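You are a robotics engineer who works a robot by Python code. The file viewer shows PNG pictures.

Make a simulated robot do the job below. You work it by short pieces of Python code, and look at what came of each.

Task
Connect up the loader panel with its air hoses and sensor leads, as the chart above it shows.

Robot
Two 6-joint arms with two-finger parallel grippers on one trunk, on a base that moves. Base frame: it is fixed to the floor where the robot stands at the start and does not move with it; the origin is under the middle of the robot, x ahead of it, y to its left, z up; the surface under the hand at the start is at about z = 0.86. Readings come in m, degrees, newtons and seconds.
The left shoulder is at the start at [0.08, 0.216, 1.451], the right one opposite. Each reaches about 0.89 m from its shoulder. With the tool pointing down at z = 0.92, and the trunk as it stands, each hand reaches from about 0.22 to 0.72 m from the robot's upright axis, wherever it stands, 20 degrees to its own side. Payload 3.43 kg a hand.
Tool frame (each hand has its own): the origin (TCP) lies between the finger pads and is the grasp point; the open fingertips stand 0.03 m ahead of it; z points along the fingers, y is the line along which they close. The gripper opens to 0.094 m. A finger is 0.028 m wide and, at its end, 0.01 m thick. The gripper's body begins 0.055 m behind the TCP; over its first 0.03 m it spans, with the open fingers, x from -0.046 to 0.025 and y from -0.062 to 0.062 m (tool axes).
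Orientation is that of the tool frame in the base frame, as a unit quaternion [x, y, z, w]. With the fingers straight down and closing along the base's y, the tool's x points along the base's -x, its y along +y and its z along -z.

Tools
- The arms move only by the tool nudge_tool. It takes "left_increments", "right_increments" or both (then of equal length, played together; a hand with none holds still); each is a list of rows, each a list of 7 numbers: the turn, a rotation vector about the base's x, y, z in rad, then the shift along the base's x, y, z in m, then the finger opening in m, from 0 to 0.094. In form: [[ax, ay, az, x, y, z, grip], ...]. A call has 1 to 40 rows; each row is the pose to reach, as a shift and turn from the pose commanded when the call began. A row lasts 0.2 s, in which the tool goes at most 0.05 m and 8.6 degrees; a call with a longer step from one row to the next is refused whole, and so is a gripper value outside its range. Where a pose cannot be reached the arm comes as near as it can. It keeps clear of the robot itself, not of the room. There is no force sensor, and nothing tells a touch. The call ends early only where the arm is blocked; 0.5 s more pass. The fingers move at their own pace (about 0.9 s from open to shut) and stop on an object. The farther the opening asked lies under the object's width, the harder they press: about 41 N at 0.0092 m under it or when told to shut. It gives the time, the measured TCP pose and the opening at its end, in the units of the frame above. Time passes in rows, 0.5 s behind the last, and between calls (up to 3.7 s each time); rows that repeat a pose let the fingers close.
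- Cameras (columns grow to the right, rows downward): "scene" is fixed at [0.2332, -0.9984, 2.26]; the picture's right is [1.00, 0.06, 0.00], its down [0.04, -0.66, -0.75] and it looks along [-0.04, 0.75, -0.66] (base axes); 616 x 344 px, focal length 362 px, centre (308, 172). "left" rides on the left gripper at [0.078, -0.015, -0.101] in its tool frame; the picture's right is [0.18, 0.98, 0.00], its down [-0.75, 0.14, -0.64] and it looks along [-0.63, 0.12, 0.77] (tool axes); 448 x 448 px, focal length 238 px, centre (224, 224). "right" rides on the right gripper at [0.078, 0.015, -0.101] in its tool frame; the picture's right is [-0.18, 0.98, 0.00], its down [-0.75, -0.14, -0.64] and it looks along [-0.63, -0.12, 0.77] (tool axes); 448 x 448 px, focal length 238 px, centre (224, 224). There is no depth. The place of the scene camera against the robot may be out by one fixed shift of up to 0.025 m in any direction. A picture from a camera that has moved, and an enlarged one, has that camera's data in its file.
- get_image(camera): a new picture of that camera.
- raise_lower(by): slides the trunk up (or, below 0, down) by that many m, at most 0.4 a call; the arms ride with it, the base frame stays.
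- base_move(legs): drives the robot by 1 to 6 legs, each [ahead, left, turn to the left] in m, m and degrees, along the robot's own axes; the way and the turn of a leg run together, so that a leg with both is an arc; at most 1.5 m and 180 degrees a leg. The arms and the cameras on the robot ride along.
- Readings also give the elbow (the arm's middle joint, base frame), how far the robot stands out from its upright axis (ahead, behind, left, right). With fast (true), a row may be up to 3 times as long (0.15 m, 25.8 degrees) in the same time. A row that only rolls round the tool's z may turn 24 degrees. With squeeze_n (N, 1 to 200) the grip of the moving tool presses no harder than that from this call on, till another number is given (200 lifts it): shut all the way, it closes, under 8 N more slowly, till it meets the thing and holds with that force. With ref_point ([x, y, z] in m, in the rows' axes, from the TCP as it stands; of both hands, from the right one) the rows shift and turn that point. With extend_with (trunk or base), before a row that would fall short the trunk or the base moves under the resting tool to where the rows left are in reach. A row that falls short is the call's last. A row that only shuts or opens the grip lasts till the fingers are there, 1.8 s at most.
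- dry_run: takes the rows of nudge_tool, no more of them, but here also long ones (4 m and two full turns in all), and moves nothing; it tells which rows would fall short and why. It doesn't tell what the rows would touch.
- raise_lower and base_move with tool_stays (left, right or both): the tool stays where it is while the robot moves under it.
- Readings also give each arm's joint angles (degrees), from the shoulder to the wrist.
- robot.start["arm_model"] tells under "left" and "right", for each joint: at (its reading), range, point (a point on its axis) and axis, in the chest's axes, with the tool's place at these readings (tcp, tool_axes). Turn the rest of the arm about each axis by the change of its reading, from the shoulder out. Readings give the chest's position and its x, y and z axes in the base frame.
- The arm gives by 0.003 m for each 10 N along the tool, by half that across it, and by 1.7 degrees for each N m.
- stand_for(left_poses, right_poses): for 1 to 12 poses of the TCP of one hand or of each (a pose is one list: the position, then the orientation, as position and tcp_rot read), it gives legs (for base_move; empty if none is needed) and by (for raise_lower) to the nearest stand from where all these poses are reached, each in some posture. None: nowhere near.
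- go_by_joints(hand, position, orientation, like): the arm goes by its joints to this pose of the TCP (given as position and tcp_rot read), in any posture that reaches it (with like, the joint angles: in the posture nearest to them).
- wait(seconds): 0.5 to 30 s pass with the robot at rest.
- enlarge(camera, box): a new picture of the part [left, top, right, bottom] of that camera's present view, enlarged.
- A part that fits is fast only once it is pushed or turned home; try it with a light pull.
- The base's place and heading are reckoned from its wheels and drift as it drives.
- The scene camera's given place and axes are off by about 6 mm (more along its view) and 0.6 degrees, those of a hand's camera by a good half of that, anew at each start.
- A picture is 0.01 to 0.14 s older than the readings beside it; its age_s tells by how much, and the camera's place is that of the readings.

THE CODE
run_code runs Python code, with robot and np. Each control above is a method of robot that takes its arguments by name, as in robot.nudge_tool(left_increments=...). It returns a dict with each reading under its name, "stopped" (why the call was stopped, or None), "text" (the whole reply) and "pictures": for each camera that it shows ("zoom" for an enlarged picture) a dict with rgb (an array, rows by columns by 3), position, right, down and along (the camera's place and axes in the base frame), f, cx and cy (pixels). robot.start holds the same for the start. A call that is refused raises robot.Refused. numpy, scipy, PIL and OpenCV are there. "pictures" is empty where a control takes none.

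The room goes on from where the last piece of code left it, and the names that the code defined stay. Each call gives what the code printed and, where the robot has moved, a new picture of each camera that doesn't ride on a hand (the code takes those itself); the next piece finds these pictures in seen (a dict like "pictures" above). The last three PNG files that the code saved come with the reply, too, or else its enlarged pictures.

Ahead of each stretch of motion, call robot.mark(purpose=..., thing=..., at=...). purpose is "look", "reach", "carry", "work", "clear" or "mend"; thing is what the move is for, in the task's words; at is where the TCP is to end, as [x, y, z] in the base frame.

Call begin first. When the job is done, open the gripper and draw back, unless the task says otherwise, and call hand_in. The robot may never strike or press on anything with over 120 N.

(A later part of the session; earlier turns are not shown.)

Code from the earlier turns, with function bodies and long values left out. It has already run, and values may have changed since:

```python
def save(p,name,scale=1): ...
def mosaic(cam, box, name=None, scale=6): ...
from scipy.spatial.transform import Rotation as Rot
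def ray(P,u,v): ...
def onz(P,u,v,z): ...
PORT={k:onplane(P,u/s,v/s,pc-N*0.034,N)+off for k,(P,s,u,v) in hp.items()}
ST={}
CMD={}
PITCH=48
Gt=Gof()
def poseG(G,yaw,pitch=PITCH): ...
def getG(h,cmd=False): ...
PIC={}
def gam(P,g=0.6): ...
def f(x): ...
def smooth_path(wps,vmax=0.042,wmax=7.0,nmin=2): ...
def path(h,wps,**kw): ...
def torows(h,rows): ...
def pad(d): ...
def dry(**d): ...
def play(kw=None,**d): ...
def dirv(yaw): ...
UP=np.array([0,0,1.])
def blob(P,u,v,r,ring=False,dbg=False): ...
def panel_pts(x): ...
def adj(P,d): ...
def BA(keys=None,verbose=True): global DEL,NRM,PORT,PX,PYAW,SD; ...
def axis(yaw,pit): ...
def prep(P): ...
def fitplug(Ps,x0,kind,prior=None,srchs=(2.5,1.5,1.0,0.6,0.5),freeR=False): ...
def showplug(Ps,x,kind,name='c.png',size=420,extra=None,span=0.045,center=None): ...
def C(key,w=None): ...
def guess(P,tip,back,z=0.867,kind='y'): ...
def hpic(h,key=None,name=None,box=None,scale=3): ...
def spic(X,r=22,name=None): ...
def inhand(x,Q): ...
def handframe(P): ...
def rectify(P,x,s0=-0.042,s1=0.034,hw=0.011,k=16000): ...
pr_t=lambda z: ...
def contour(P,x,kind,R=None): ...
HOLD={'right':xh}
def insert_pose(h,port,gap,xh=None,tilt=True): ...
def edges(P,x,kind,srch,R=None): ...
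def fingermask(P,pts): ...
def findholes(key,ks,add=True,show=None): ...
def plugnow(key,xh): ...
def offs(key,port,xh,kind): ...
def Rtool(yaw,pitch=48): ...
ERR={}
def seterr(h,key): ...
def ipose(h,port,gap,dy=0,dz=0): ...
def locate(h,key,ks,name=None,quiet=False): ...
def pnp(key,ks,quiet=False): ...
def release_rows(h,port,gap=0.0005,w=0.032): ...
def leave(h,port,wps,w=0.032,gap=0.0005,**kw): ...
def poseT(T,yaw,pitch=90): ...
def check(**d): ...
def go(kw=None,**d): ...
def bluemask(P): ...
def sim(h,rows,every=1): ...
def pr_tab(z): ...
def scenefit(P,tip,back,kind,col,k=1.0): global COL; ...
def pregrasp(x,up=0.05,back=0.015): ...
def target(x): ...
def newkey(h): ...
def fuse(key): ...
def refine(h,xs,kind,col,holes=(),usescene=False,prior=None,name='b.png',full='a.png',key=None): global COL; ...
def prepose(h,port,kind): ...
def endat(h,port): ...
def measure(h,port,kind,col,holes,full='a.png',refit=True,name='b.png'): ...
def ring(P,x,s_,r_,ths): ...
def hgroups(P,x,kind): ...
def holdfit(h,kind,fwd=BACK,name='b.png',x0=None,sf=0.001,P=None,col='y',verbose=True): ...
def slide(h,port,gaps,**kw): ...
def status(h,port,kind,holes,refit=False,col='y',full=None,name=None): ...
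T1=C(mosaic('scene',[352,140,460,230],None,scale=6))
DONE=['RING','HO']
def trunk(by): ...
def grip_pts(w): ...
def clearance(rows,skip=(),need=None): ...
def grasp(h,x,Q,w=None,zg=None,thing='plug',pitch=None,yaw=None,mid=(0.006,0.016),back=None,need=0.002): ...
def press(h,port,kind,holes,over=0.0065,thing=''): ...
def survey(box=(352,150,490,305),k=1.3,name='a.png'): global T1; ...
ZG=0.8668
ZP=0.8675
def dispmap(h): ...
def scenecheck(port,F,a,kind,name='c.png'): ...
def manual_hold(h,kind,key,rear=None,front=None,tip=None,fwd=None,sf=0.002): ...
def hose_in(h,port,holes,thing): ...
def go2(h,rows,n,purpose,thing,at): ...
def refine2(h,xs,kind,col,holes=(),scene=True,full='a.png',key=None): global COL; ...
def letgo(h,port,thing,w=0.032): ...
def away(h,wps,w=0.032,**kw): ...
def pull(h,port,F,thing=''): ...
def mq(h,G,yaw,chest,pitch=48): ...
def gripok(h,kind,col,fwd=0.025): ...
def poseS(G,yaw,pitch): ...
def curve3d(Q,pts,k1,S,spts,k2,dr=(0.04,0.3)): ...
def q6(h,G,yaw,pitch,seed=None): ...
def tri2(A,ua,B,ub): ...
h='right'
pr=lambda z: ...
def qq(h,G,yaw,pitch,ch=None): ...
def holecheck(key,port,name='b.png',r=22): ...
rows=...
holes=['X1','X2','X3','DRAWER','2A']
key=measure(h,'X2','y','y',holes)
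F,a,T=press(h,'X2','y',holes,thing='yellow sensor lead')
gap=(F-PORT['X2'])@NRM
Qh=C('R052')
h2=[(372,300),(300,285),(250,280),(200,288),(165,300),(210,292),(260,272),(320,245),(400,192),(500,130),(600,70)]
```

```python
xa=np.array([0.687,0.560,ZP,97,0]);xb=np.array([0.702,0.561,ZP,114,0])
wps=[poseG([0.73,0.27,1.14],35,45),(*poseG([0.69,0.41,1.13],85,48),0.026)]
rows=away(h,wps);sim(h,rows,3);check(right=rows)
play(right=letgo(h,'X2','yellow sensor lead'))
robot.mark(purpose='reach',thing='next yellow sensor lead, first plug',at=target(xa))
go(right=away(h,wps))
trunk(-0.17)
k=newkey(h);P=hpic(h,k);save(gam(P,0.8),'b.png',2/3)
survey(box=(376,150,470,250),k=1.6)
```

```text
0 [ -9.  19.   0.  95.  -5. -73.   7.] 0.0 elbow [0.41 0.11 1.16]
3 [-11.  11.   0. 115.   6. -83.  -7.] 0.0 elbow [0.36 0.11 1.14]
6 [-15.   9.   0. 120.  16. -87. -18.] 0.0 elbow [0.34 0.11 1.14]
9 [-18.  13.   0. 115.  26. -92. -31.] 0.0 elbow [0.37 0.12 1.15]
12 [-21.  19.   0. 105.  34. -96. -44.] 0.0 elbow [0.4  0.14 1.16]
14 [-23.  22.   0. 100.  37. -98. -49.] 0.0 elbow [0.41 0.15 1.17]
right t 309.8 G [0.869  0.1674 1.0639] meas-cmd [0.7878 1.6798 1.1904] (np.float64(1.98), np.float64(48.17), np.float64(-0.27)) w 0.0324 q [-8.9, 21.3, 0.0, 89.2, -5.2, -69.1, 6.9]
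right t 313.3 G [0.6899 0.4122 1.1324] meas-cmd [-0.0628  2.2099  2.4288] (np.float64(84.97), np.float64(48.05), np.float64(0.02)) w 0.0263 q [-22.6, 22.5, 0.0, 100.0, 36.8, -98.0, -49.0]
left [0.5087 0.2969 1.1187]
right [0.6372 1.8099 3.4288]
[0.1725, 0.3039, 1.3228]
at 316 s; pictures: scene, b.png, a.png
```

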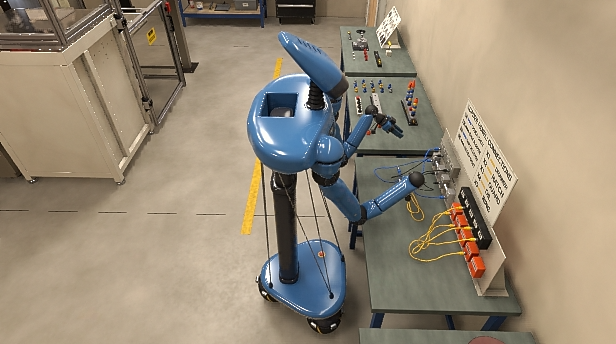

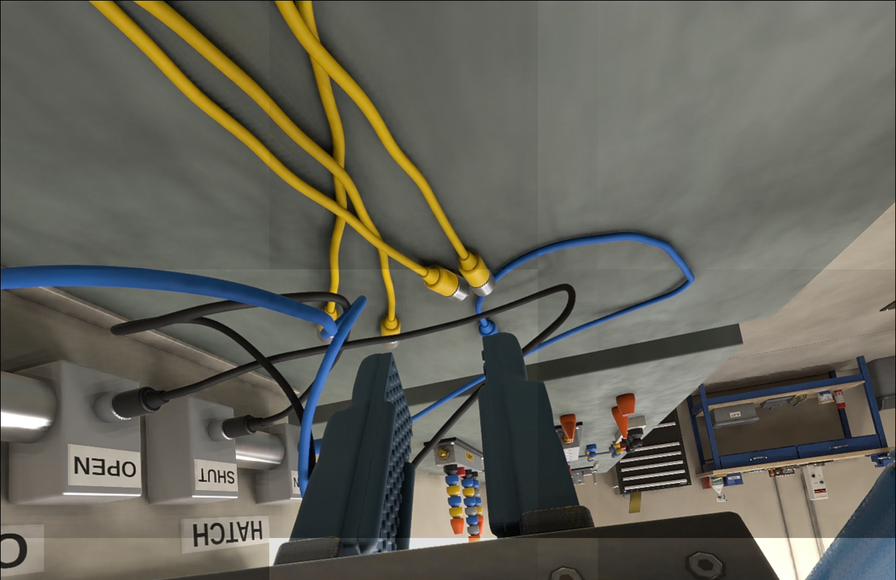

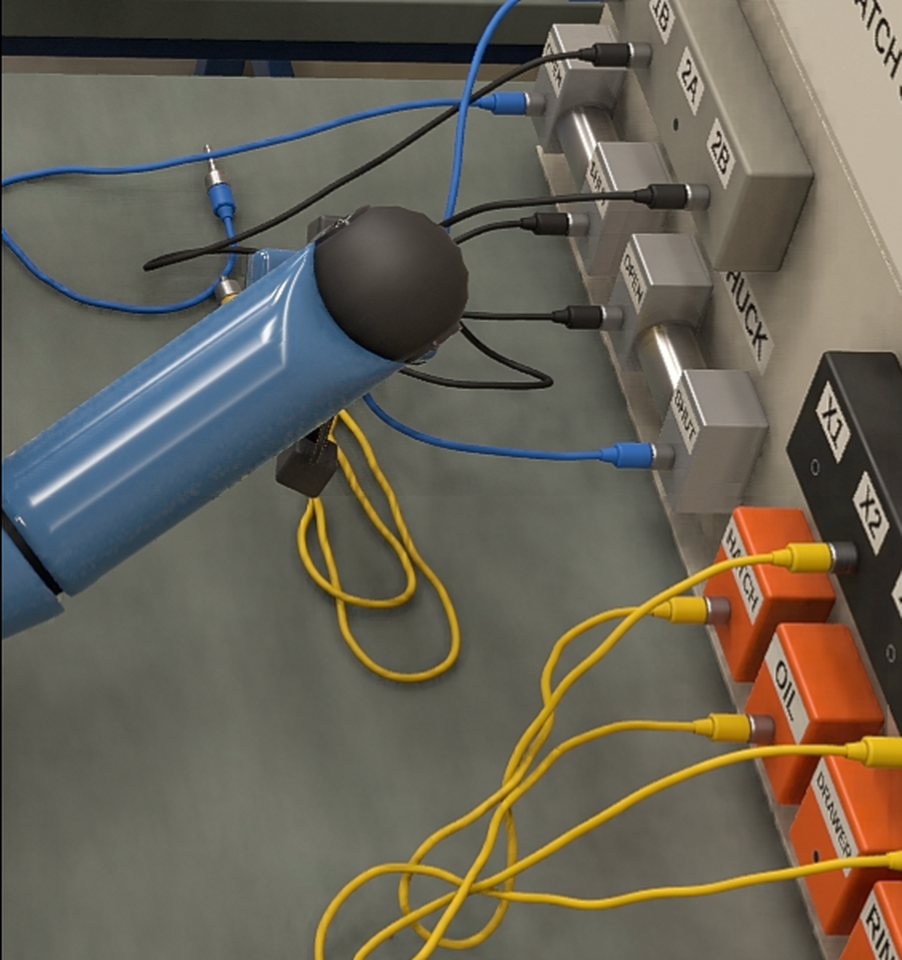

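```python
fuse(k);Q=C(k);COL='y'
prt=lambda z:np.array([(z[2]-ZP)/0.0008,z[4]/1.5])
xa=fitplug([Q,Qh],xa,'y',prior=prt,srchs=(3,2,1.5,1,0.6));xb=fitplug([Q,Qh],xb,'y',prior=prt,srchs=(3,2,1.5,1,0.6));print(xa,xb)
showplug([Q,Qh],xa,'y','a.png',span=0.045);showplug([Q,Qh],xb,'y','b.png',span=0.045)
Sb=C(robot.get_image(camera='scene')['pictures']['scene'])
print('B1 tip',tri2(Q,np.array([362,298])*1.5,Sb,(411.9,185.9)))
for nm,pts in (('Y3a',[(465,250),(445,222),(425,185),(395,150),(370,105),(330,60),(290,10)]),('Y3b',[(425,272),(390,250),(345,215),(290,178),(230,122),(170,80)]),('Y4a',[(390,310),(385,265),(372,225),(345,180),(290,125)])):
    print(nm,[onz(Q,u*1.5,v*1.5,0.8645)[:2].round(3) for u,v in pts])
```

```text
tcp-cam [-1.2  0.  -0.5]
[ 0.6864  0.5618  0.8675 96.2221  1.2383  0.007 ] [  0.7009   0.56     0.8674 112.6457  -4.3581   0.0069]
B1 tip (array([0.7366, 0.475 , 0.9039]), np.float64(0.0002))
Y3a [array([0.691, 0.522]), array([0.696, 0.493]), array([0.698, 0.464]), array([0.704, 0.441]), array([0.706, 0.419]), array([0.711, 0.399]), array([0.715, 0.383])]
Y3b [array([0.718, 0.535]), array([0.729, 0.505]), array([0.739, 0.47 ]), array([0.749, 0.44 ]), array([0.754, 0.408]), array([0.761, 0.389])]
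Y4a [array([0.753, 0.573]), array([0.737, 0.518]), array([0.73 , 0.481]), array([0.729, 0.449]), array([0.735, 0.417])]
at 316 s; pictures: a.png, b.png
```

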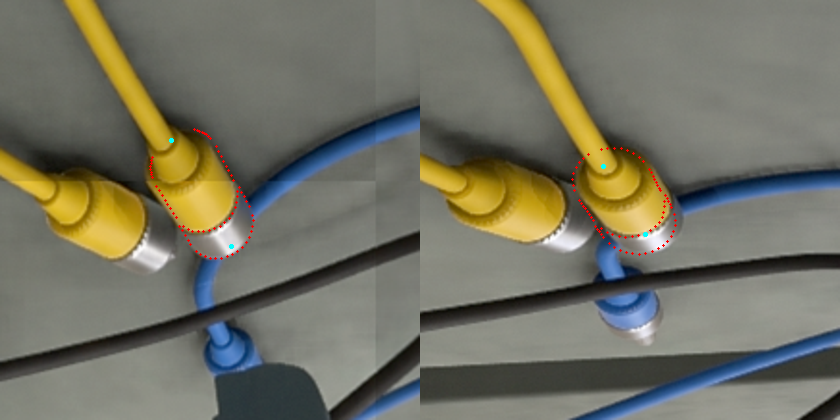

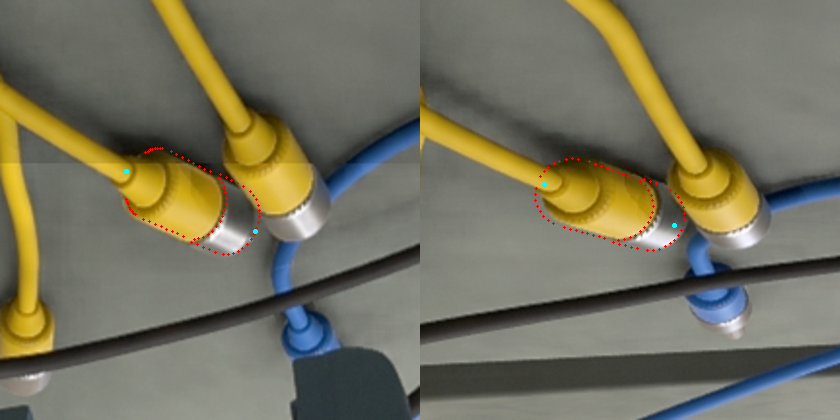

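```python
xa[:3]=[0.687,0.561,ZP];d_=dirv(96)
G1=xa[:3]-d_*0.056;G1[2]=ZG+0.004
rows=path(h,[(*poseG([0.692,0.455,0.915],92,49),0.024),(*poseG(G1-np.array([0.0005,0.001,0.002]),96,49),0.022)],vmax=0.025)
go(right=rows)
k=newkey(h);P=hpic(h,k);fuse(k);Q=C(k);save(gam(P,0.8),'c.png',2/3)
xa=fitplug([Q],xa[:5],'y',prior=prt,srchs=(3,2,1.5,1,0.6));xb=fitplug([Q],xb[:5],'y',prior=lambda z:np.array([(z[2]-ZP)/0.0008,(z[4]+3)/2]),srchs=(3,2,1.5,1,0.6));print(xa,xb)
showplug([Q],xa,'y','a.png',span=0.045);showplug([Q],xb,'y','b.png',span=0.045)
p,R=Q['tp'];print('G cam',p+R@Gt)
```

```text
right t 317.9 G [0.6927 0.5073 0.8718] meas-cmd [0.3759 3.0185 2.99  ] (np.float64(95.82), np.float64(48.89), np.float64(0.07)) w 0.0224 q [-31.0, 29.9, 0.0, 71.2, 36.8, -82.7, -63.5]
tcp-cam [-2.4  0.5  0.5]
[ 0.6866  0.5668  0.8668 98.2487  3.8582  0.0069] [  0.7024   0.5592   0.8674 109.2637  -3.5046   0.0069]
G cam [0.6939 0.5071 0.8715]
at 318 s; pictures: scene, c.png, a.png, b.png
```

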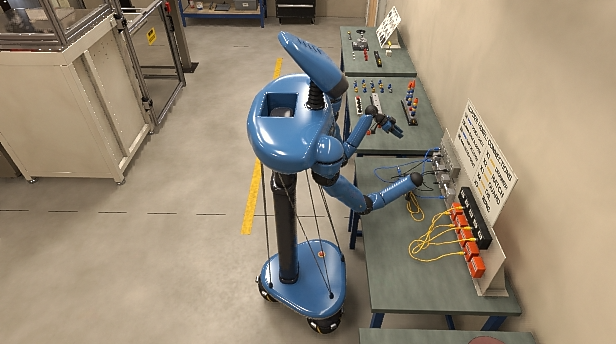

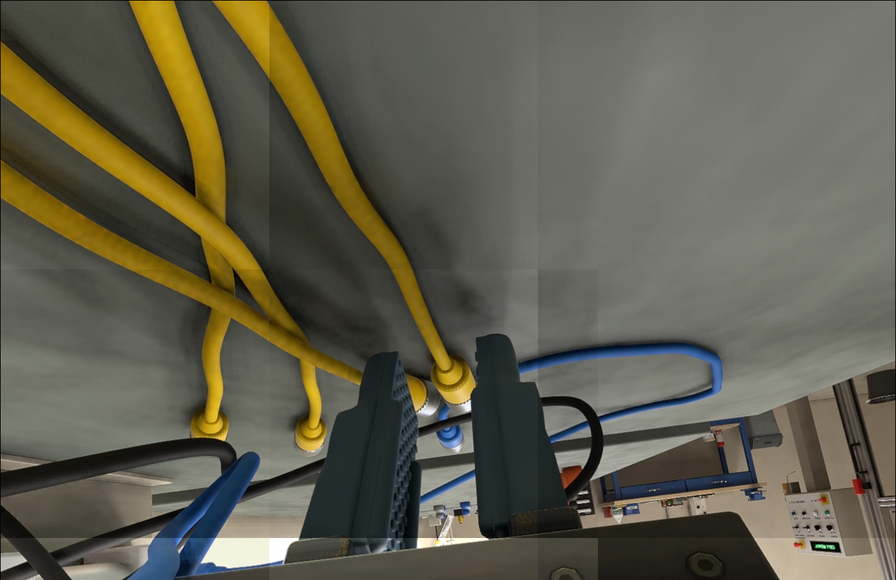

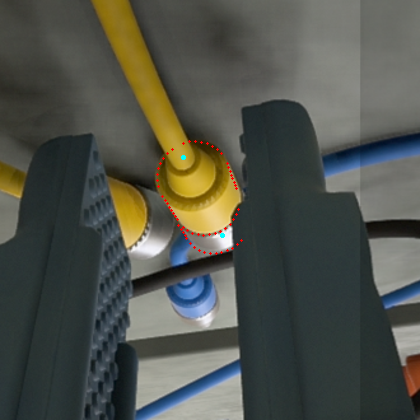

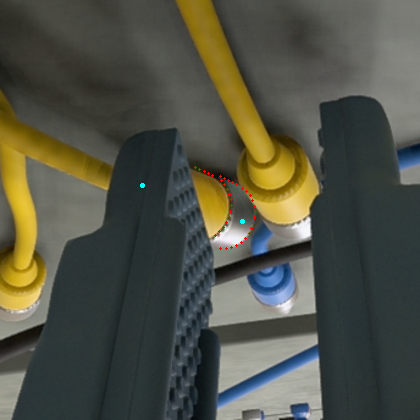

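```python
err=(p+R@Gt)-getG(h,True)
Fa=np.array([0.6868,0.562,ZP]);d_=dirv(97)
def gp(s,z=ZG): 
    g=Fa-d_*s;g[2]=z;return poseG(g-err*0.8,97,48.5)
rows=[(*gp(0.050,ZG+0.0015),0.022),(*gp(0.044),0.022),(*gp(0.044),0.046),(*gp(0.040),0.046),(*gp(0.036),0.044),(*gp(0.032),0.036),(*gp(0.028),0.031),(*gp(0.0255),0.028)]
go(right=rows)
k=newkey(h);P=hpic(h,k);fuse(k);Q=C(k);save(gam(P,0.8),'c.png',2/3)
P=hpic(h,box=[170,135,278,215],scale=6);Qh=handframe(P)
xh2=fitplug([Qh],[0.0255,0,0.0007,0,0.5],'y',prior=lambda z:np.array([z[1]/0.005,z[3]/10.0,(z[4]-0.5)/3]),srchs=(4,3,2,1.5,1));print(xh2)
showplug([Qh],xh2,'y','b.png',size=600,span=0.028,center=np.array([0.000,0,0.000]))
```

```text
right t 320.3 G [0.688  0.536  0.8675] meas-cmd [-0.6775  1.5456  2.8465] (np.float64(96.93), np.float64(48.51), np.float64(-0.02)) w 0.0277 q [-33.7, 32.5, 0.0, 65.8, 36.9, -79.1, -63.9]
tcp-cam [-2.3 -1.  -0.6]
[0.024  0.0007 0.0009 1.4589 1.0893 0.007 ]
at 320 s; pictures: scene, c.png, b.png
```

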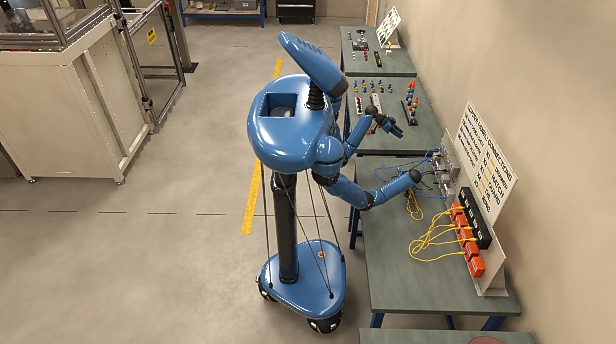

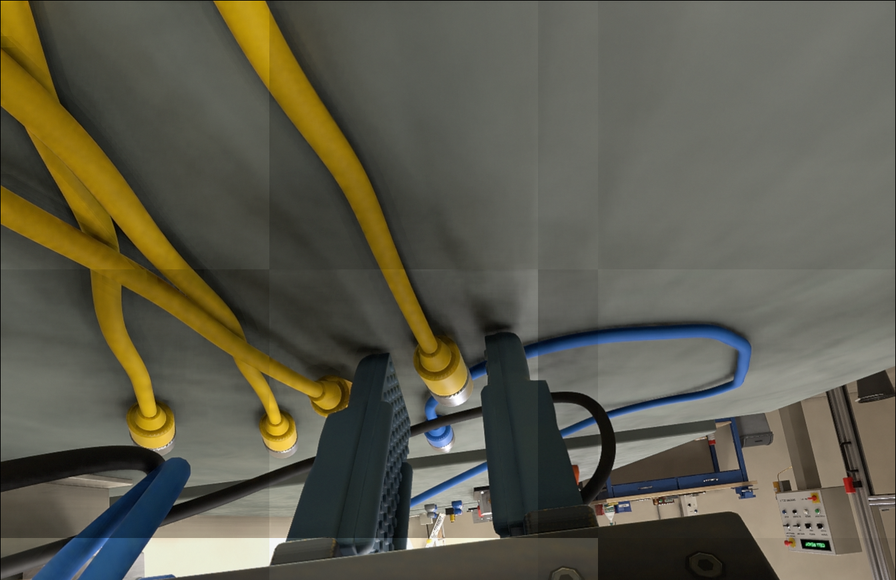

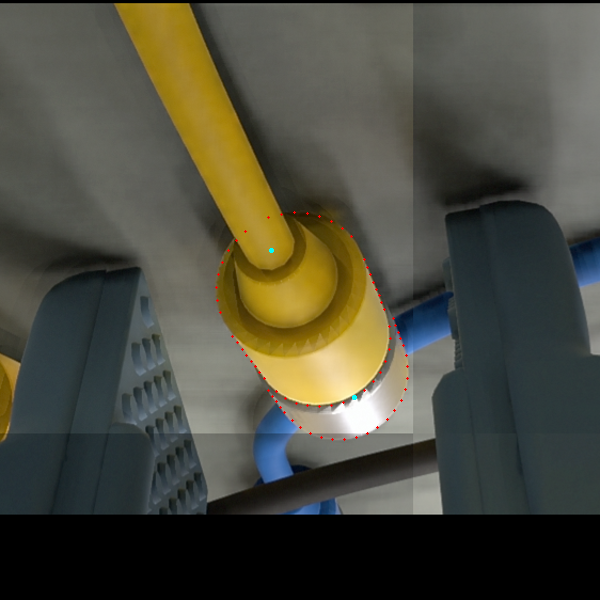

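```python
g=getG(h,True)-d_*0.0008;tp=poseG(g,97.5,48.5)
go(right=[(*tp,0.024),(*tp,0.0)])
gripok(h,'y','y',fwd=0.0248)
rows=path(h,[poseG([0.692,0.50,0.895],96,49),poseG([0.69,0.40,0.99],70,49),poseG([0.69,0.26,1.05],28,50),poseG([0.72,0.125,1.04],2,55)],vmax=0.036)
sim(h,rows,4)
robot.mark(purpose='carry',thing='yellow sensor lead to DRAWER',at=endat(h,'DRAWER'))
go(right=rows)
k=newkey(h);P=hpic(h,k);fuse(k);save(gam(P,0.8),'b.png',2/3)
survey(box=(376,150,486,280),k=1.35)
```

```text
right t 321.0 G [0.69   0.5363 0.8665] meas-cmd [1.2486 2.643  1.8513] (np.float64(97.37), np.float64(48.48), np.float64(-0.02)) w 0.0122 q [-33.5, 32.7, 0.0, 65.5, 37.2, -79.4, -64.6]
in hand [24.8  -0.02  1.21] [0.1  1.19] score 12.7 of 15
0 [-32.  31.   0.  69.  37. -82. -64.] 0.0 elbow [0.44 0.21 1.03]
4 [-26.  21.   0. 104.  30. -96. -39.] 0.0 elbow [0.4  0.16 1.  ]
8 [ -22.   17.    0.  124.   17. -104.  -17.] 0.0 elbow [0.38 0.14 0.99]
12 [ -16.   15.    0.  134.    4. -110.   -3.] 0.0 elbow [0.38 0.12 0.98]
16 [  -5.   17.    0.  130.   -2. -112.    2.] 0.0 elbow [0.39 0.1  0.99]
right t 324.9 G [0.7201 0.1282 1.0417] meas-cmd [0.0529 3.1743 1.6537] (np.float64(1.85), np.float64(54.94), np.float64(0.14)) w 0.0122 q [-5.6, 17.4, 0.0, 130.4, -2.2, -112.9, 2.4]
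tcp-cam [-0.2  0.7 -0.1]
at 325 s; pictures: scene, d.png, b.png, a.png
```

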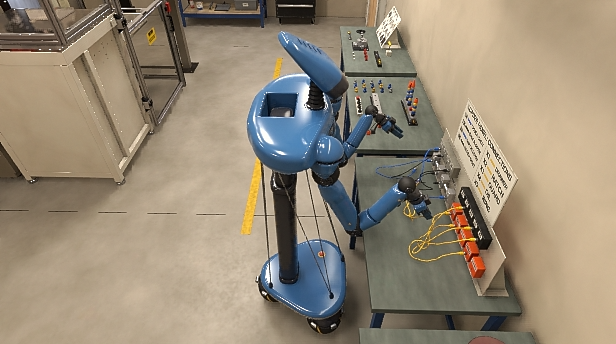

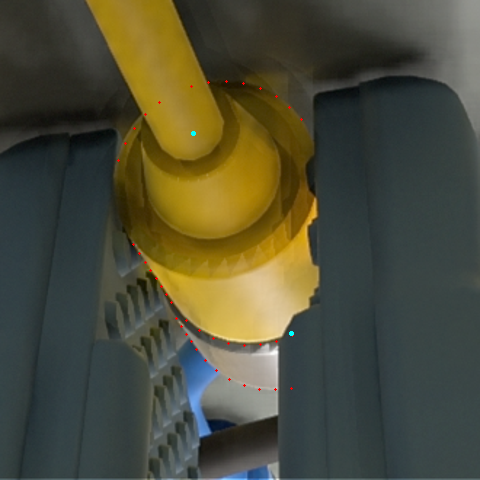

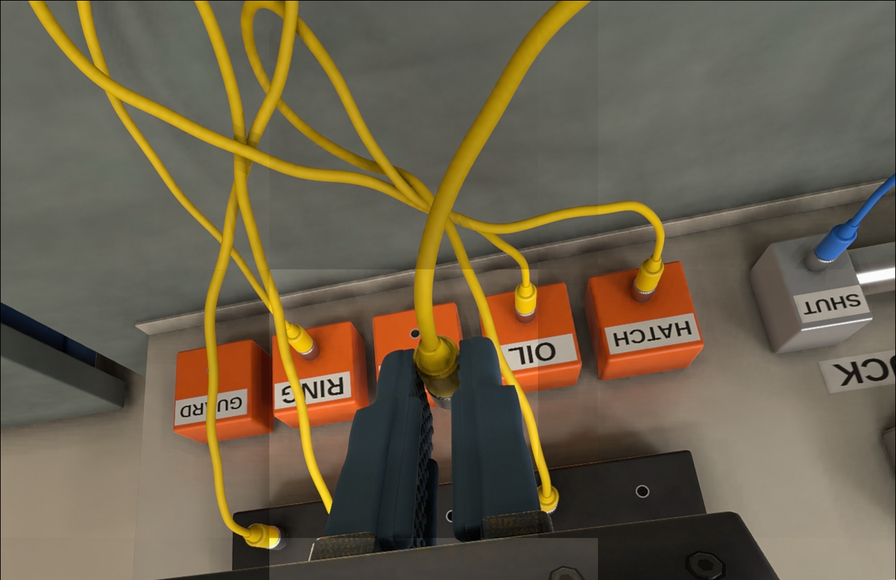

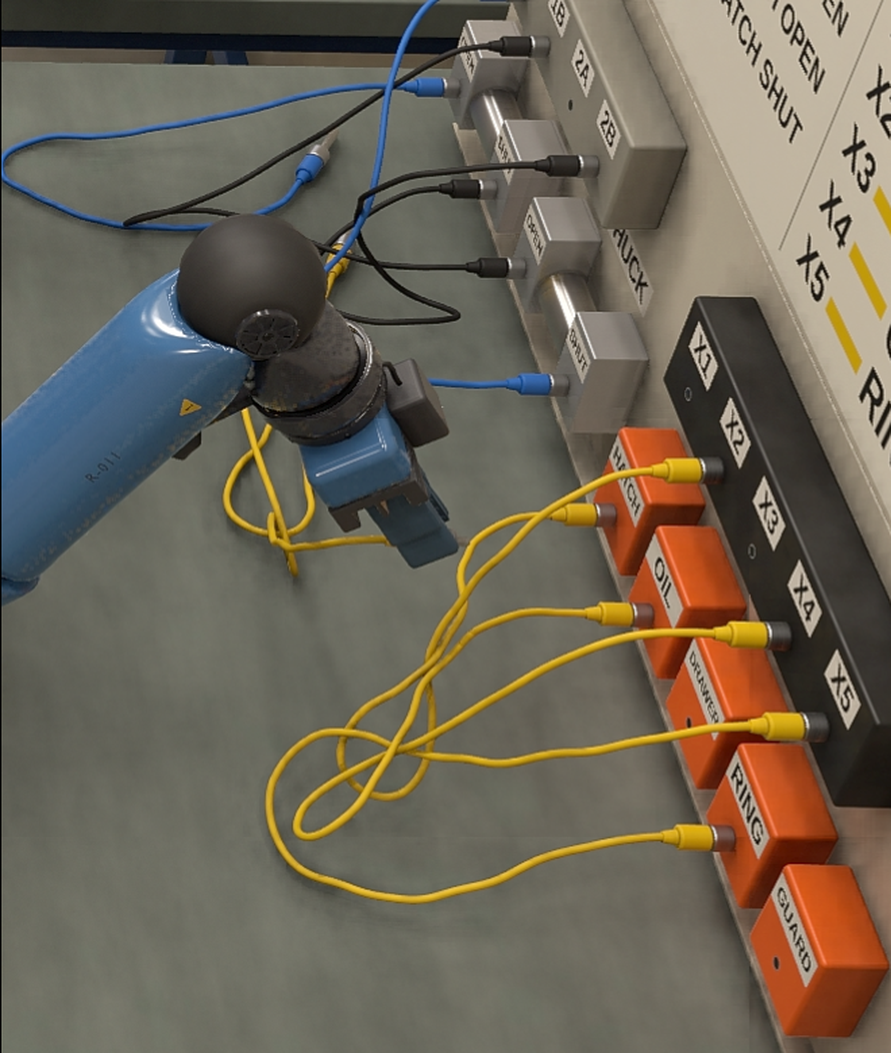

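```python
Q=C(k)
x4s=[(712,634),(650,632),(590,645),(530,680),(470,718),(420,745),(370,765),(320,795),(297,828)]
for X,e in curve3d(Q,[(330,505),(312,460),(298,400),(283,335),(262,270),(245,210),(238,130),(222,55),(203,5)],1.5,T1,x4s,1.35,dr=(0.1,0.45)): print('x4',X.round(3),round(e,1))
x2s=[(650,470),(600,480),(550,510),(500,555),(460,600),(432,645),(420,675),(380,697),(345,725),(340,760),(370,793)]
for X,e in curve3d(Q,[(545,480),(530,420),(508,370),(480,300),(455,240),(410,190),(370,145),(340,85),(300,25)],1.5,T1,x2s,1.35,dr=(0.1,0.45)): print('x2',X.round(3),round(e,1))
oils=[(585,613),(520,612),(480,630),(440,665),(410,715),(380,770),(350,810),(315,836)]
for X,e in curve3d(Q,[(526,275),(505,245),(470,225),(400,195),(350,177),(290,168),(230,147),(150,112),(80,65)],1.5,T1,oils,1.35,dr=(0.1,0.45)): print('oil',X.round(3),round(e,1))
pp=prepose(h,'DRAWER','y');print(pp[0]+pp[1]@Gt)
clearance([(*insert_pose(h,'DRAWER',0.0),0.013),(*insert_pose(h,'DRAWER',0.0),0.032)],skip=())
gp_=grip_pts(0.013);p_,R_=insert_pose(h,'DRAWER',0.0);X=p_+gp_@R_.T
for zz in (0.95,0.98,1.0,1.02,1.04,1.06,1.08):
    m=np.abs(X[:,2]-zz)<0.011;print(zz,X[m].min(0)[:2].round(3),X[m].max(0)[:2].round(3))
```

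```text
x4 [0.832 0.052 1.059] 0.2
x4 [0.803 0.054 1.042] 0.1
x4 [0.786 0.055 1.017] 0.3
x4 [0.77  0.056 0.993] 0.2
x4 [0.753 0.055 0.972] 0.3
x4 [0.739 0.056 0.954] 0.3
x4 [0.724 0.061 0.932] 0.2
x4 [0.71  0.063 0.914] 0.2
x4 [0.7   0.062 0.904] 0.3
x2 [0.841 0.166 1.059] 0.2
x2 [0.808 0.16  1.035] 0.3
x2 [0.792 0.152 1.016] 0.2
x2 [0.774 0.144 0.989] 0.3
x2 [0.763 0.137 0.966] 0.4
x2 [0.751 0.121 0.947] 0.0
x2 [0.737 0.109 0.937] 0.1
x2 [0.72  0.103 0.925] 0.3
x2 [0.706 0.094 0.913] 0.2
oil [0.849 0.175 0.93 ] 0.2
oil [0.807 0.162 0.939] 0.2
oil [0.784 0.144 0.942] 0.2
oil [0.757 0.116 0.943] 0.2
oil [0.745 0.098 0.941] 0.1
oil [0.733 0.078 0.945] 0.2
oil [0.722 0.059 0.942] 0.2
oil [0.707 0.039 0.937] 0.3
oil [0.694 0.024 0.93 ] 0.3
[0.8483 0.1001 0.9248]
clearance (0.0042, 'DRAWERblk', 1, array([-0.014 ,  0.026 ,  0.0295]))
0.95 [0.733 0.058] [0.895 0.124]
0.98 [0.707 0.047] [0.87  0.139]
1.0 [0.733 0.034] [0.853 0.15 ]
1.02 [0.766 0.034] [0.849 0.151]
1.04 [0.766 0.034] [0.852 0.151]
1.06 [0.794 0.035] [0.836 0.151]
1.08 [0.815 0.063] [0.817 0.123]
at 325 s; pictures: none, as the robot has not moved
```

```python
ROLL={}
def insert_pose(h,port,gap,xh=None,tilt=True):
    xh=HOLD[h] if xh is None else xh
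    R=Rot.from_rotvec(-NRM*np.radians(ROLL.get(port,0))).as_matrix()@Rtool(PYAW-xh[3]*0.5,PITCH+(xh[4] if tilt else 0));Ft=Gt+Rtool(0).T@xh[:3]
    return PORT[port]-NRM*gap-R@Ft,R
ROLL['DRAWER']=6
p_,R_=insert_pose(h,'DRAWER',0.0);X=p_+gp_@R_.T
for zz in (1.0,1.04,1.06):
    m=np.abs(X[:,2]-zz)<0.011;print(zz,X[m].min(0)[:2].round(3),X[m].max(0)[:2].round(3))
pp=prepose(h,'DRAWER','y')
w1=(np.array([0.775,0.106,1.0])-pp[1]@Gt,pp[1]);w2=(np.array([0.822,0.10,0.945])-pp[1]@Gt,pp[1])
rows=path(h,[w1,w2,pp],vmax=0.024);clearance(rows,need=0.006)
go(right=rows)
holes=['DRAWER','GUARD']
key=measure(h,'DRAWER','y','y',holes)
F,a,T=offs(key,'DRAWER',HOLD[h],'y');scenecheck('DRAWER',F,a,'y')
```

```text
1.0 [0.733 0.042] [0.856 0.158]
1.04 [0.767 0.044] [0.852 0.163]
1.06 [0.787 0.047] [0.836 0.164]
clearance (0.03, 'DRAWERblk', 8, array([-0.014 ,  0.0165,  0.0295]))
right t 327.1 G [0.8505 0.102  0.9277] meas-cmd [2.249  1.9726 2.8722] (np.float64(1.57), np.float64(49.03), np.float64(-5.97)) w 0.0122 q [-3.5, 19.6, 0.0, 98.1, -6.1, -76.9, -0.9]
  DRAWER [656.1 615.1] size [3.5 6.3] REJECT
  GUARD [128.9 638.4] size [6.7 6.6] ok
 del [ 0.2  0.2  0.3  0.3  0.4 -0.5] res 0.08
in hand [25.16 -0.1   1.79] [0.09 3.87] score 11.4 of 15
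collar [-23.18   7.53  -0.3 ] tip [-13.5    7.54   0.18] axis deg [0.1 2.8]
err [2.0918 1.7064 4.0628] [-0.0415 -0.1469 -0.2244]
collar [-23.18   7.53  -0.3 ] tip [-13.5    7.54   0.18] axis deg [0.1 2.8]
tip drawn at 376 190
at 327 s; pictures: scene, b.png, a.png, c.png
```

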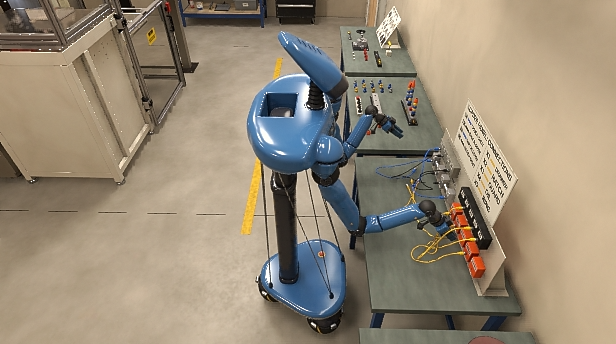

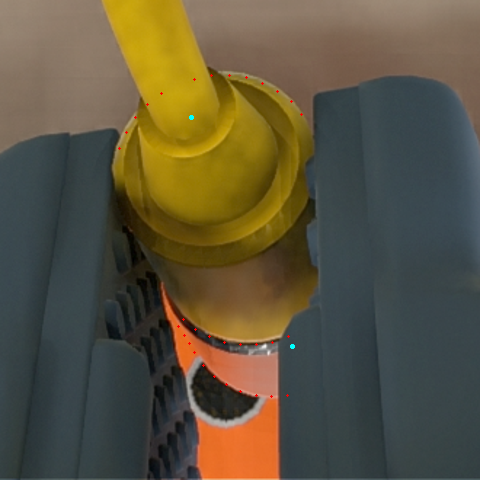

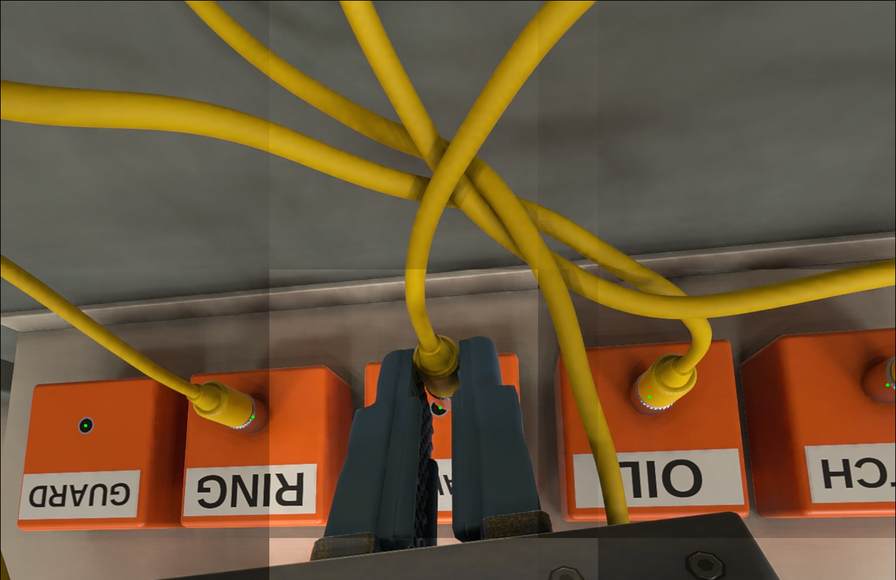

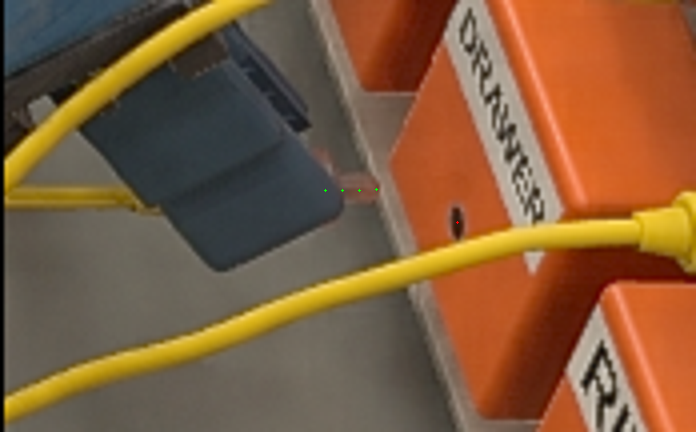

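```python
holecheck(key,'DRAWER')
```

```text
at 327 s; pictures: b.png
```

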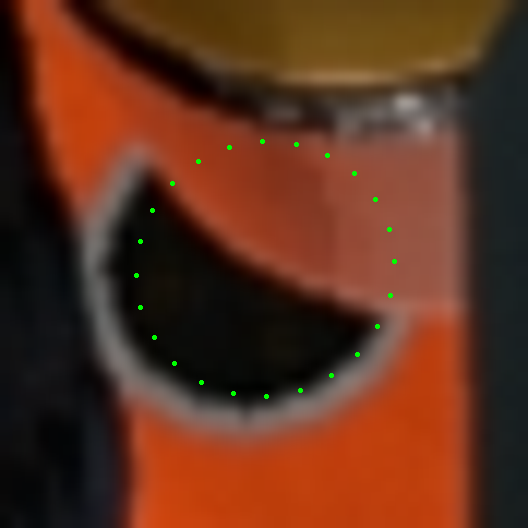

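```python
ERR[h]=(ERR[h][0]+np.array([0,0.0003,0.0001]),ERR[h][1])
F,a,T=press(h,'DRAWER','y',holes,thing='yellow sensor lead')
gap=(F-PORT['DRAWER'])@NRM
if gap>-0.003: pull(h,'DRAWER',F,'yellow sensor lead')
print(DONE)
survey(box=(376,150,486,280),k=1.35)
Z1=C(mosaic('scene',[390,165,440,228],None,scale=6));save(gam(Z1,0.8),'b.png',3)
```

```text
right t 328.8 G [0.8725 0.0942 0.9291] meas-cmd [-5.6848  0.9644  2.9114] (np.float64(1.91), np.float64(52.78), np.float64(-6.21)) w 0.0122 q [-2.5, 25.5, 0.0, 90.6, -5.4, -79.0, -2.1]
collar [-0.89 -0.54 -0.14] tip [ 8.81 -0.52 -0.28] axis deg [ 0.1  -0.84]
err [-5.2756  1.2142  4.3933] [-0.2001  0.6841 -0.1711]
 give mm [-7.4 -0.8  0.2]
right t 329.3 G [0.8722 0.0936 0.9282] meas-cmd [4.4326 0.7154 1.9716] (np.float64(1.63), np.float64(51.57), np.float64(-6.15)) w 0.0122 q [-2.6, 24.2, 0.0, 92.3, -5.6, -78.1, -1.9]
PULL moved mm -0.29
['RING', 'HO', 'X5', 'HS', 'CO', '1B', 'CS', '1A', 'OIL', 'X4', '2B', 'HATCH', 'X2', 'DRAWER']
at 329 s; pictures: scene, a.png, b.png
```

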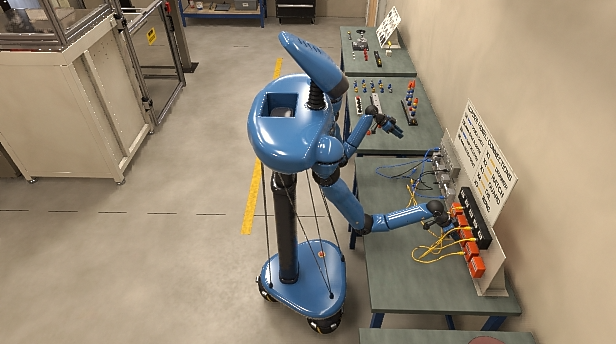

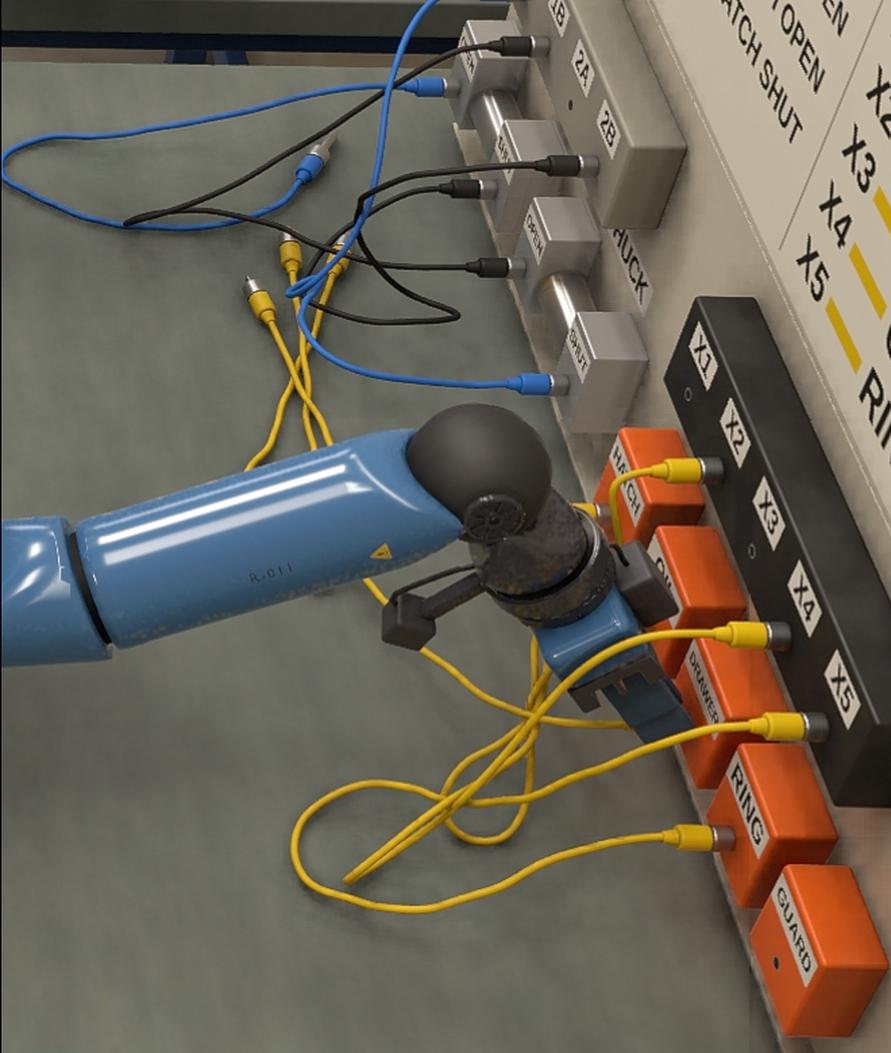

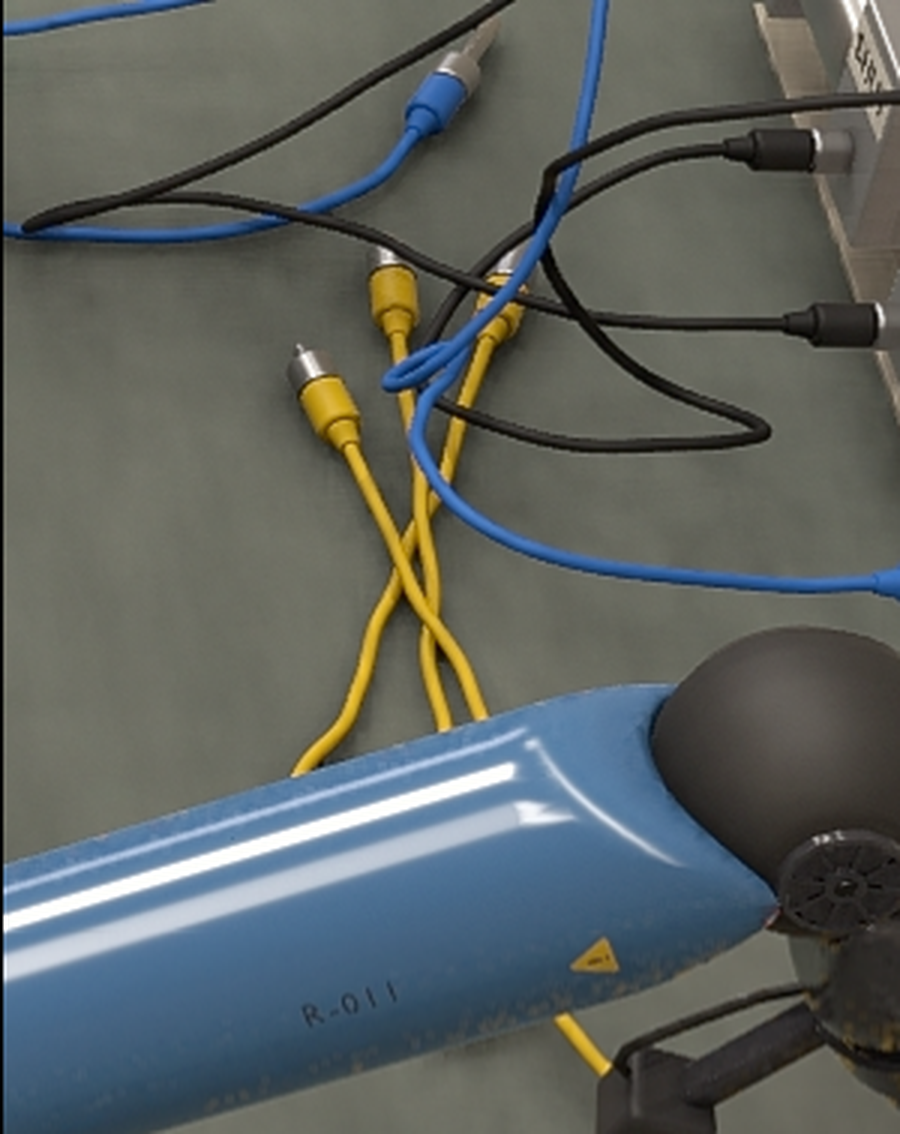

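```python
xs=scenefit(Z1,(299,345),(337,425),'y','y',k=3)
x4a=scenefit(Z1,(383,235),(396,318),'y','y',k=3)
x4b=scenefit(Z1,(522,243),(494,325),'y','y',k=3)
pg=pregrasp(xs,up=0.028,back=0.03)
Rr=CMD[h][1]
wps=[(np.array([0.785,0.106,1.015])-Rr@Gt,Rr),poseG([0.725,0.16,1.06],12,50),poseG([0.705,0.32,1.03],60,48),poseG([0.708,0.41,0.95],90,48),(*pg,0.026)]
rows=away(h,wps);sim(h,rows,4);check(right=rows)
play(right=letgo(h,'DRAWER','yellow sensor lead',w=0.028))
robot.mark(purpose='reach',thing='yellow sensor lead (DRAWER), second plug',at=target(xs))
go(right=away(h,wps,w=0.028))
x,Q=refine2(h,xs,'y','y',scene=False)
survey(box=(386,170,486,280),k=1.6,name='c.png')
```

```text
scene fit [  0.7233   0.5187   0.8675 100.2348   0.    ] [  0.7233   0.5178   0.8675 100.8706  -1.0054   0.007 ]
scene fit [ 0.7559  0.5709  0.8675 87.095   0.    ] [ 0.7567  0.5715  0.8675 85.3299 -0.2294  0.0069]
scene fit [ 0.7964  0.5688  0.8675 68.5637  0.    ] [ 0.7982  0.5693  0.8675 67.4325 -0.2405  0.0069]
0 [ -2.  22.   0.  98.  -5. -82.  -3.] 0.0 elbow [0.43 0.1  1.  ]
4 [  -6.   18.    0.  129.   -0. -108.   -3.] 0.0 elbow [0.4  0.1  0.99]
8 [ -11.   17.    0.  130.   16. -108.  -13.] 0.0 elbow [0.39 0.12 0.99]
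12 [ -16.   20.    0.  118.   30. -104.  -30.] 0.0 elbow [0.41 0.13 0.99]
16 [-21.  25.   0.  93.  39. -98. -56.] 0.0 elbow [0.43 0.16 1.01]
19 [-25.  35.   0.  66.  41. -89. -72.] 0.0 elbow [0.47 0.19 1.05]
right t 330.2 G [0.8706 0.0948 0.9277] meas-cmd [-0.1219  1.8245  1.5035] (np.float64(2.13), np.float64(51.97), np.float64(-5.82)) w 0.0283 q [-2.2, 24.3, 0.0, 91.9, -4.7, -78.2, -2.5]
right t 334.8 G [0.7342 0.4661 0.8973] meas-cmd [0.6088 1.8196 2.5127] (np.float64(100.63), np.float64(48.15), np.float64(-0.15)) w 0.0265 q [-24.6, 35.4, 0.0, 66.1, 40.4, -89.3, -72.1]
tcp-cam [ 0.  -0.  -1.2]
R061 hand fit [  0.7227   0.5184   0.8673 100.5051  -2.2905   0.007 ] moved [-0.6  0.6 -0.2]
at 335 s; pictures: scene, a.png, b.png, c.png
```

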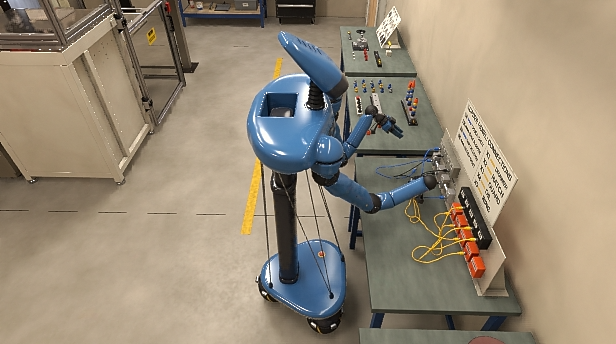

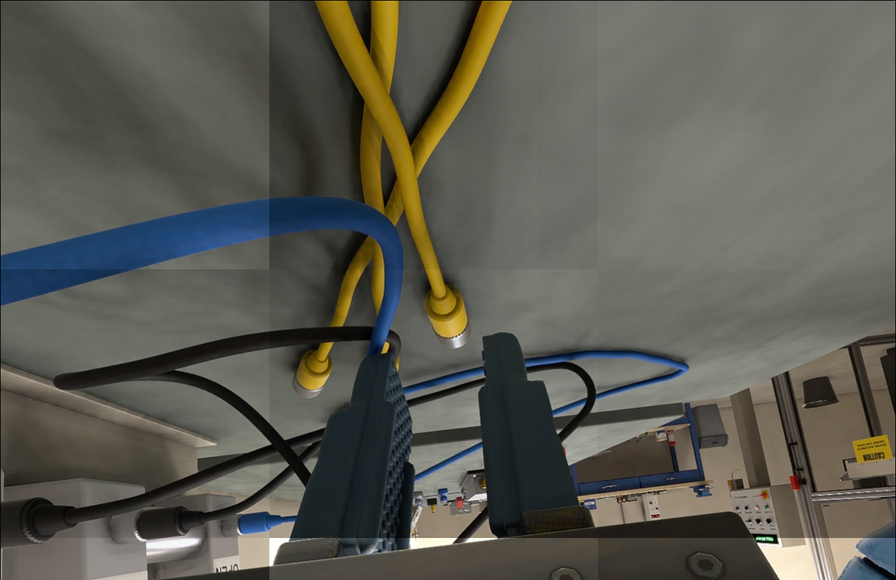

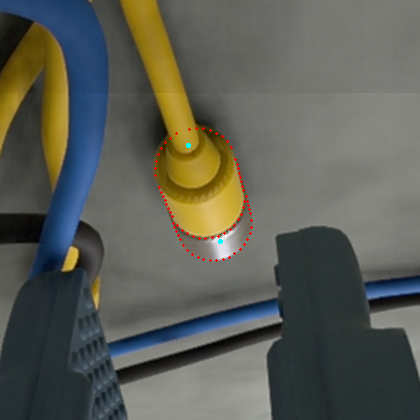

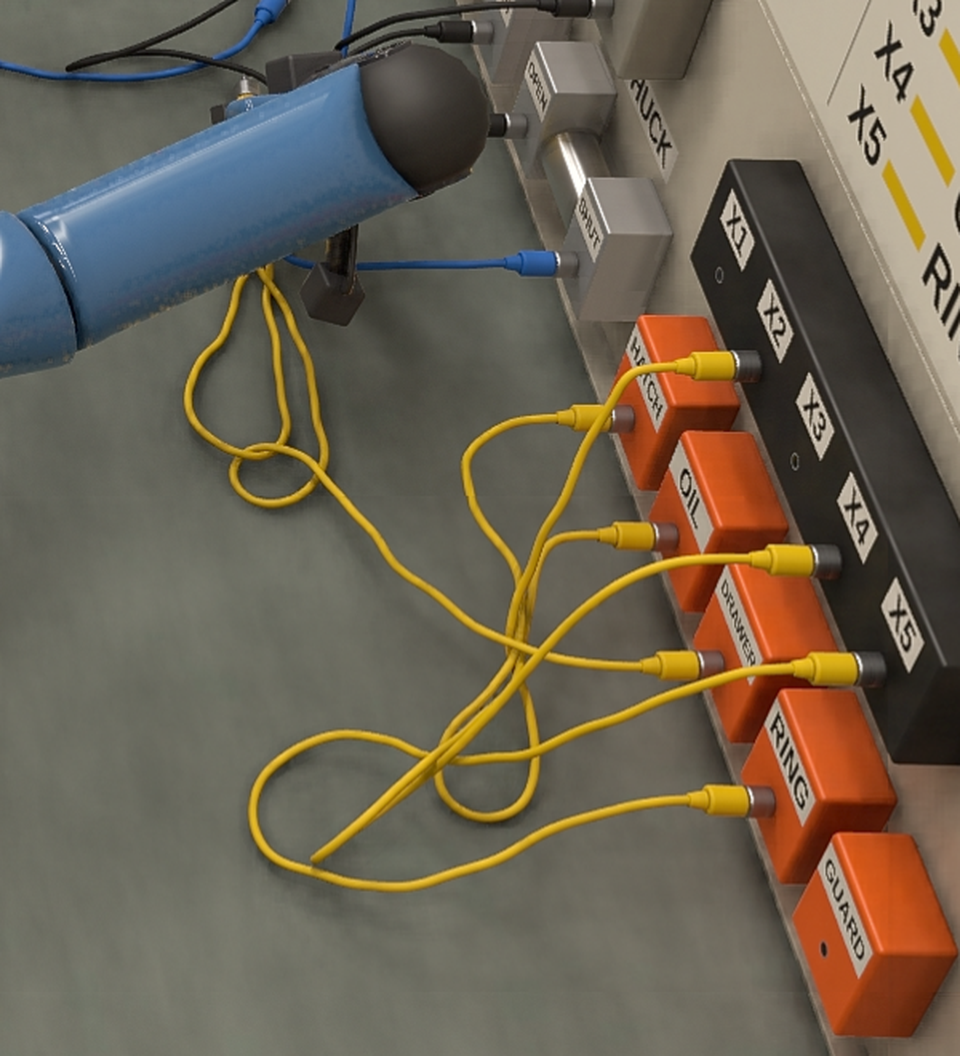

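```python
ax=dirv(x[3]);lt=np.array([ax[1],-ax[0],0])
def sl(P_): 
    d=np.array(P_)-x[:3];return (round(-d@ax*1000,1),round(d@lt*1000,1),round((P_[2]-0.8605)*1000,1))
for nm,pts,z in (('Y4a',[(380,320),(378,290),(377,255),(374,200),(370,150)],0.8665),('Y4b',[(340,320),(350,280),(368,250),(400,200)],0.864),('Y3b',[(437,280),(422,240),(410,190),(397,140)],0.868)):
    print(nm,[sl(onz(Q,u*1.5,v*1.5,z)) for u,v in pts])
# blue strand depth from its width
img=Q['rgb'].astype(int)
for v in (240,270,300,330,345):
    row=img[int(v*1.5)];m=np.where((row[:,2]>row[:,0]+35)&(row[:,2]>row[:,1]+15))[0];m=m[(m>520)&(m<620)]
    if len(m): 
        wpx=m.max()-m.min()+1;dist=Q['f']*0.0046/wpx;o,d=ray(Q,m.mean(),v*1.5);X=o+d*dist/(d@Q['along']);print('blue',v,wpx,sl(X))
p,R=Q['tp'];print('G',sl(p+R@Gt))
Z2=hpic('right',box=[150,110,260,200],scale=6);save(gam(Z2,0.7),'b.png',1.5)
```

```text
Y4a [(np.float64(21.6), np.float64(25.7), np.float64(6.0)), (np.float64(44.2), np.float64(20.1), np.float64(6.0)), (np.float64(64.2), np.float64(14.7), np.float64(6.0)), (np.float64(87.1), np.float64(8.9), np.float64(6.0)), (np.float64(102.2), np.float64(5.3), np.float64(6.0))]
Y4b [(np.float64(22.1), np.float64(41.1), np.float64(3.5)), (np.float64(49.1), np.float64(27.8), np.float64(3.5)), (np.float64(63.5), np.float64(17.3), np.float64(3.5)), (np.float64(81.9), np.float64(3.4), np.float64(3.5))]
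Y3b [(np.float64(46.6), np.float64(-0.1), np.float64(7.5)), (np.float64(69.6), np.float64(0.5), np.float64(7.5)), (np.float64(89.9), np.float64(-0.5), np.float64(7.5)), (np.float64(104.9), np.float64(-1.0), np.float64(7.5))]
blue 240 36 (np.float64(106.6), np.float64(2.7), np.float64(29.8))
blue 270 27 (np.float64(77.7), np.float64(7.7), np.float64(19.4))
blue 300 23 (np.float64(57.2), np.float64(13.3), np.float64(16.9))
blue 330 21 (np.float64(43.7), np.float64(20.3), np.float64(19.8))
blue 345 12 (np.float64(-66.5), np.float64(48.3), np.float64(-20.0))
G (np.float64(53.4), np.float64(1.7), np.float64(37.4))
at 335 s; pictures: b.png
```

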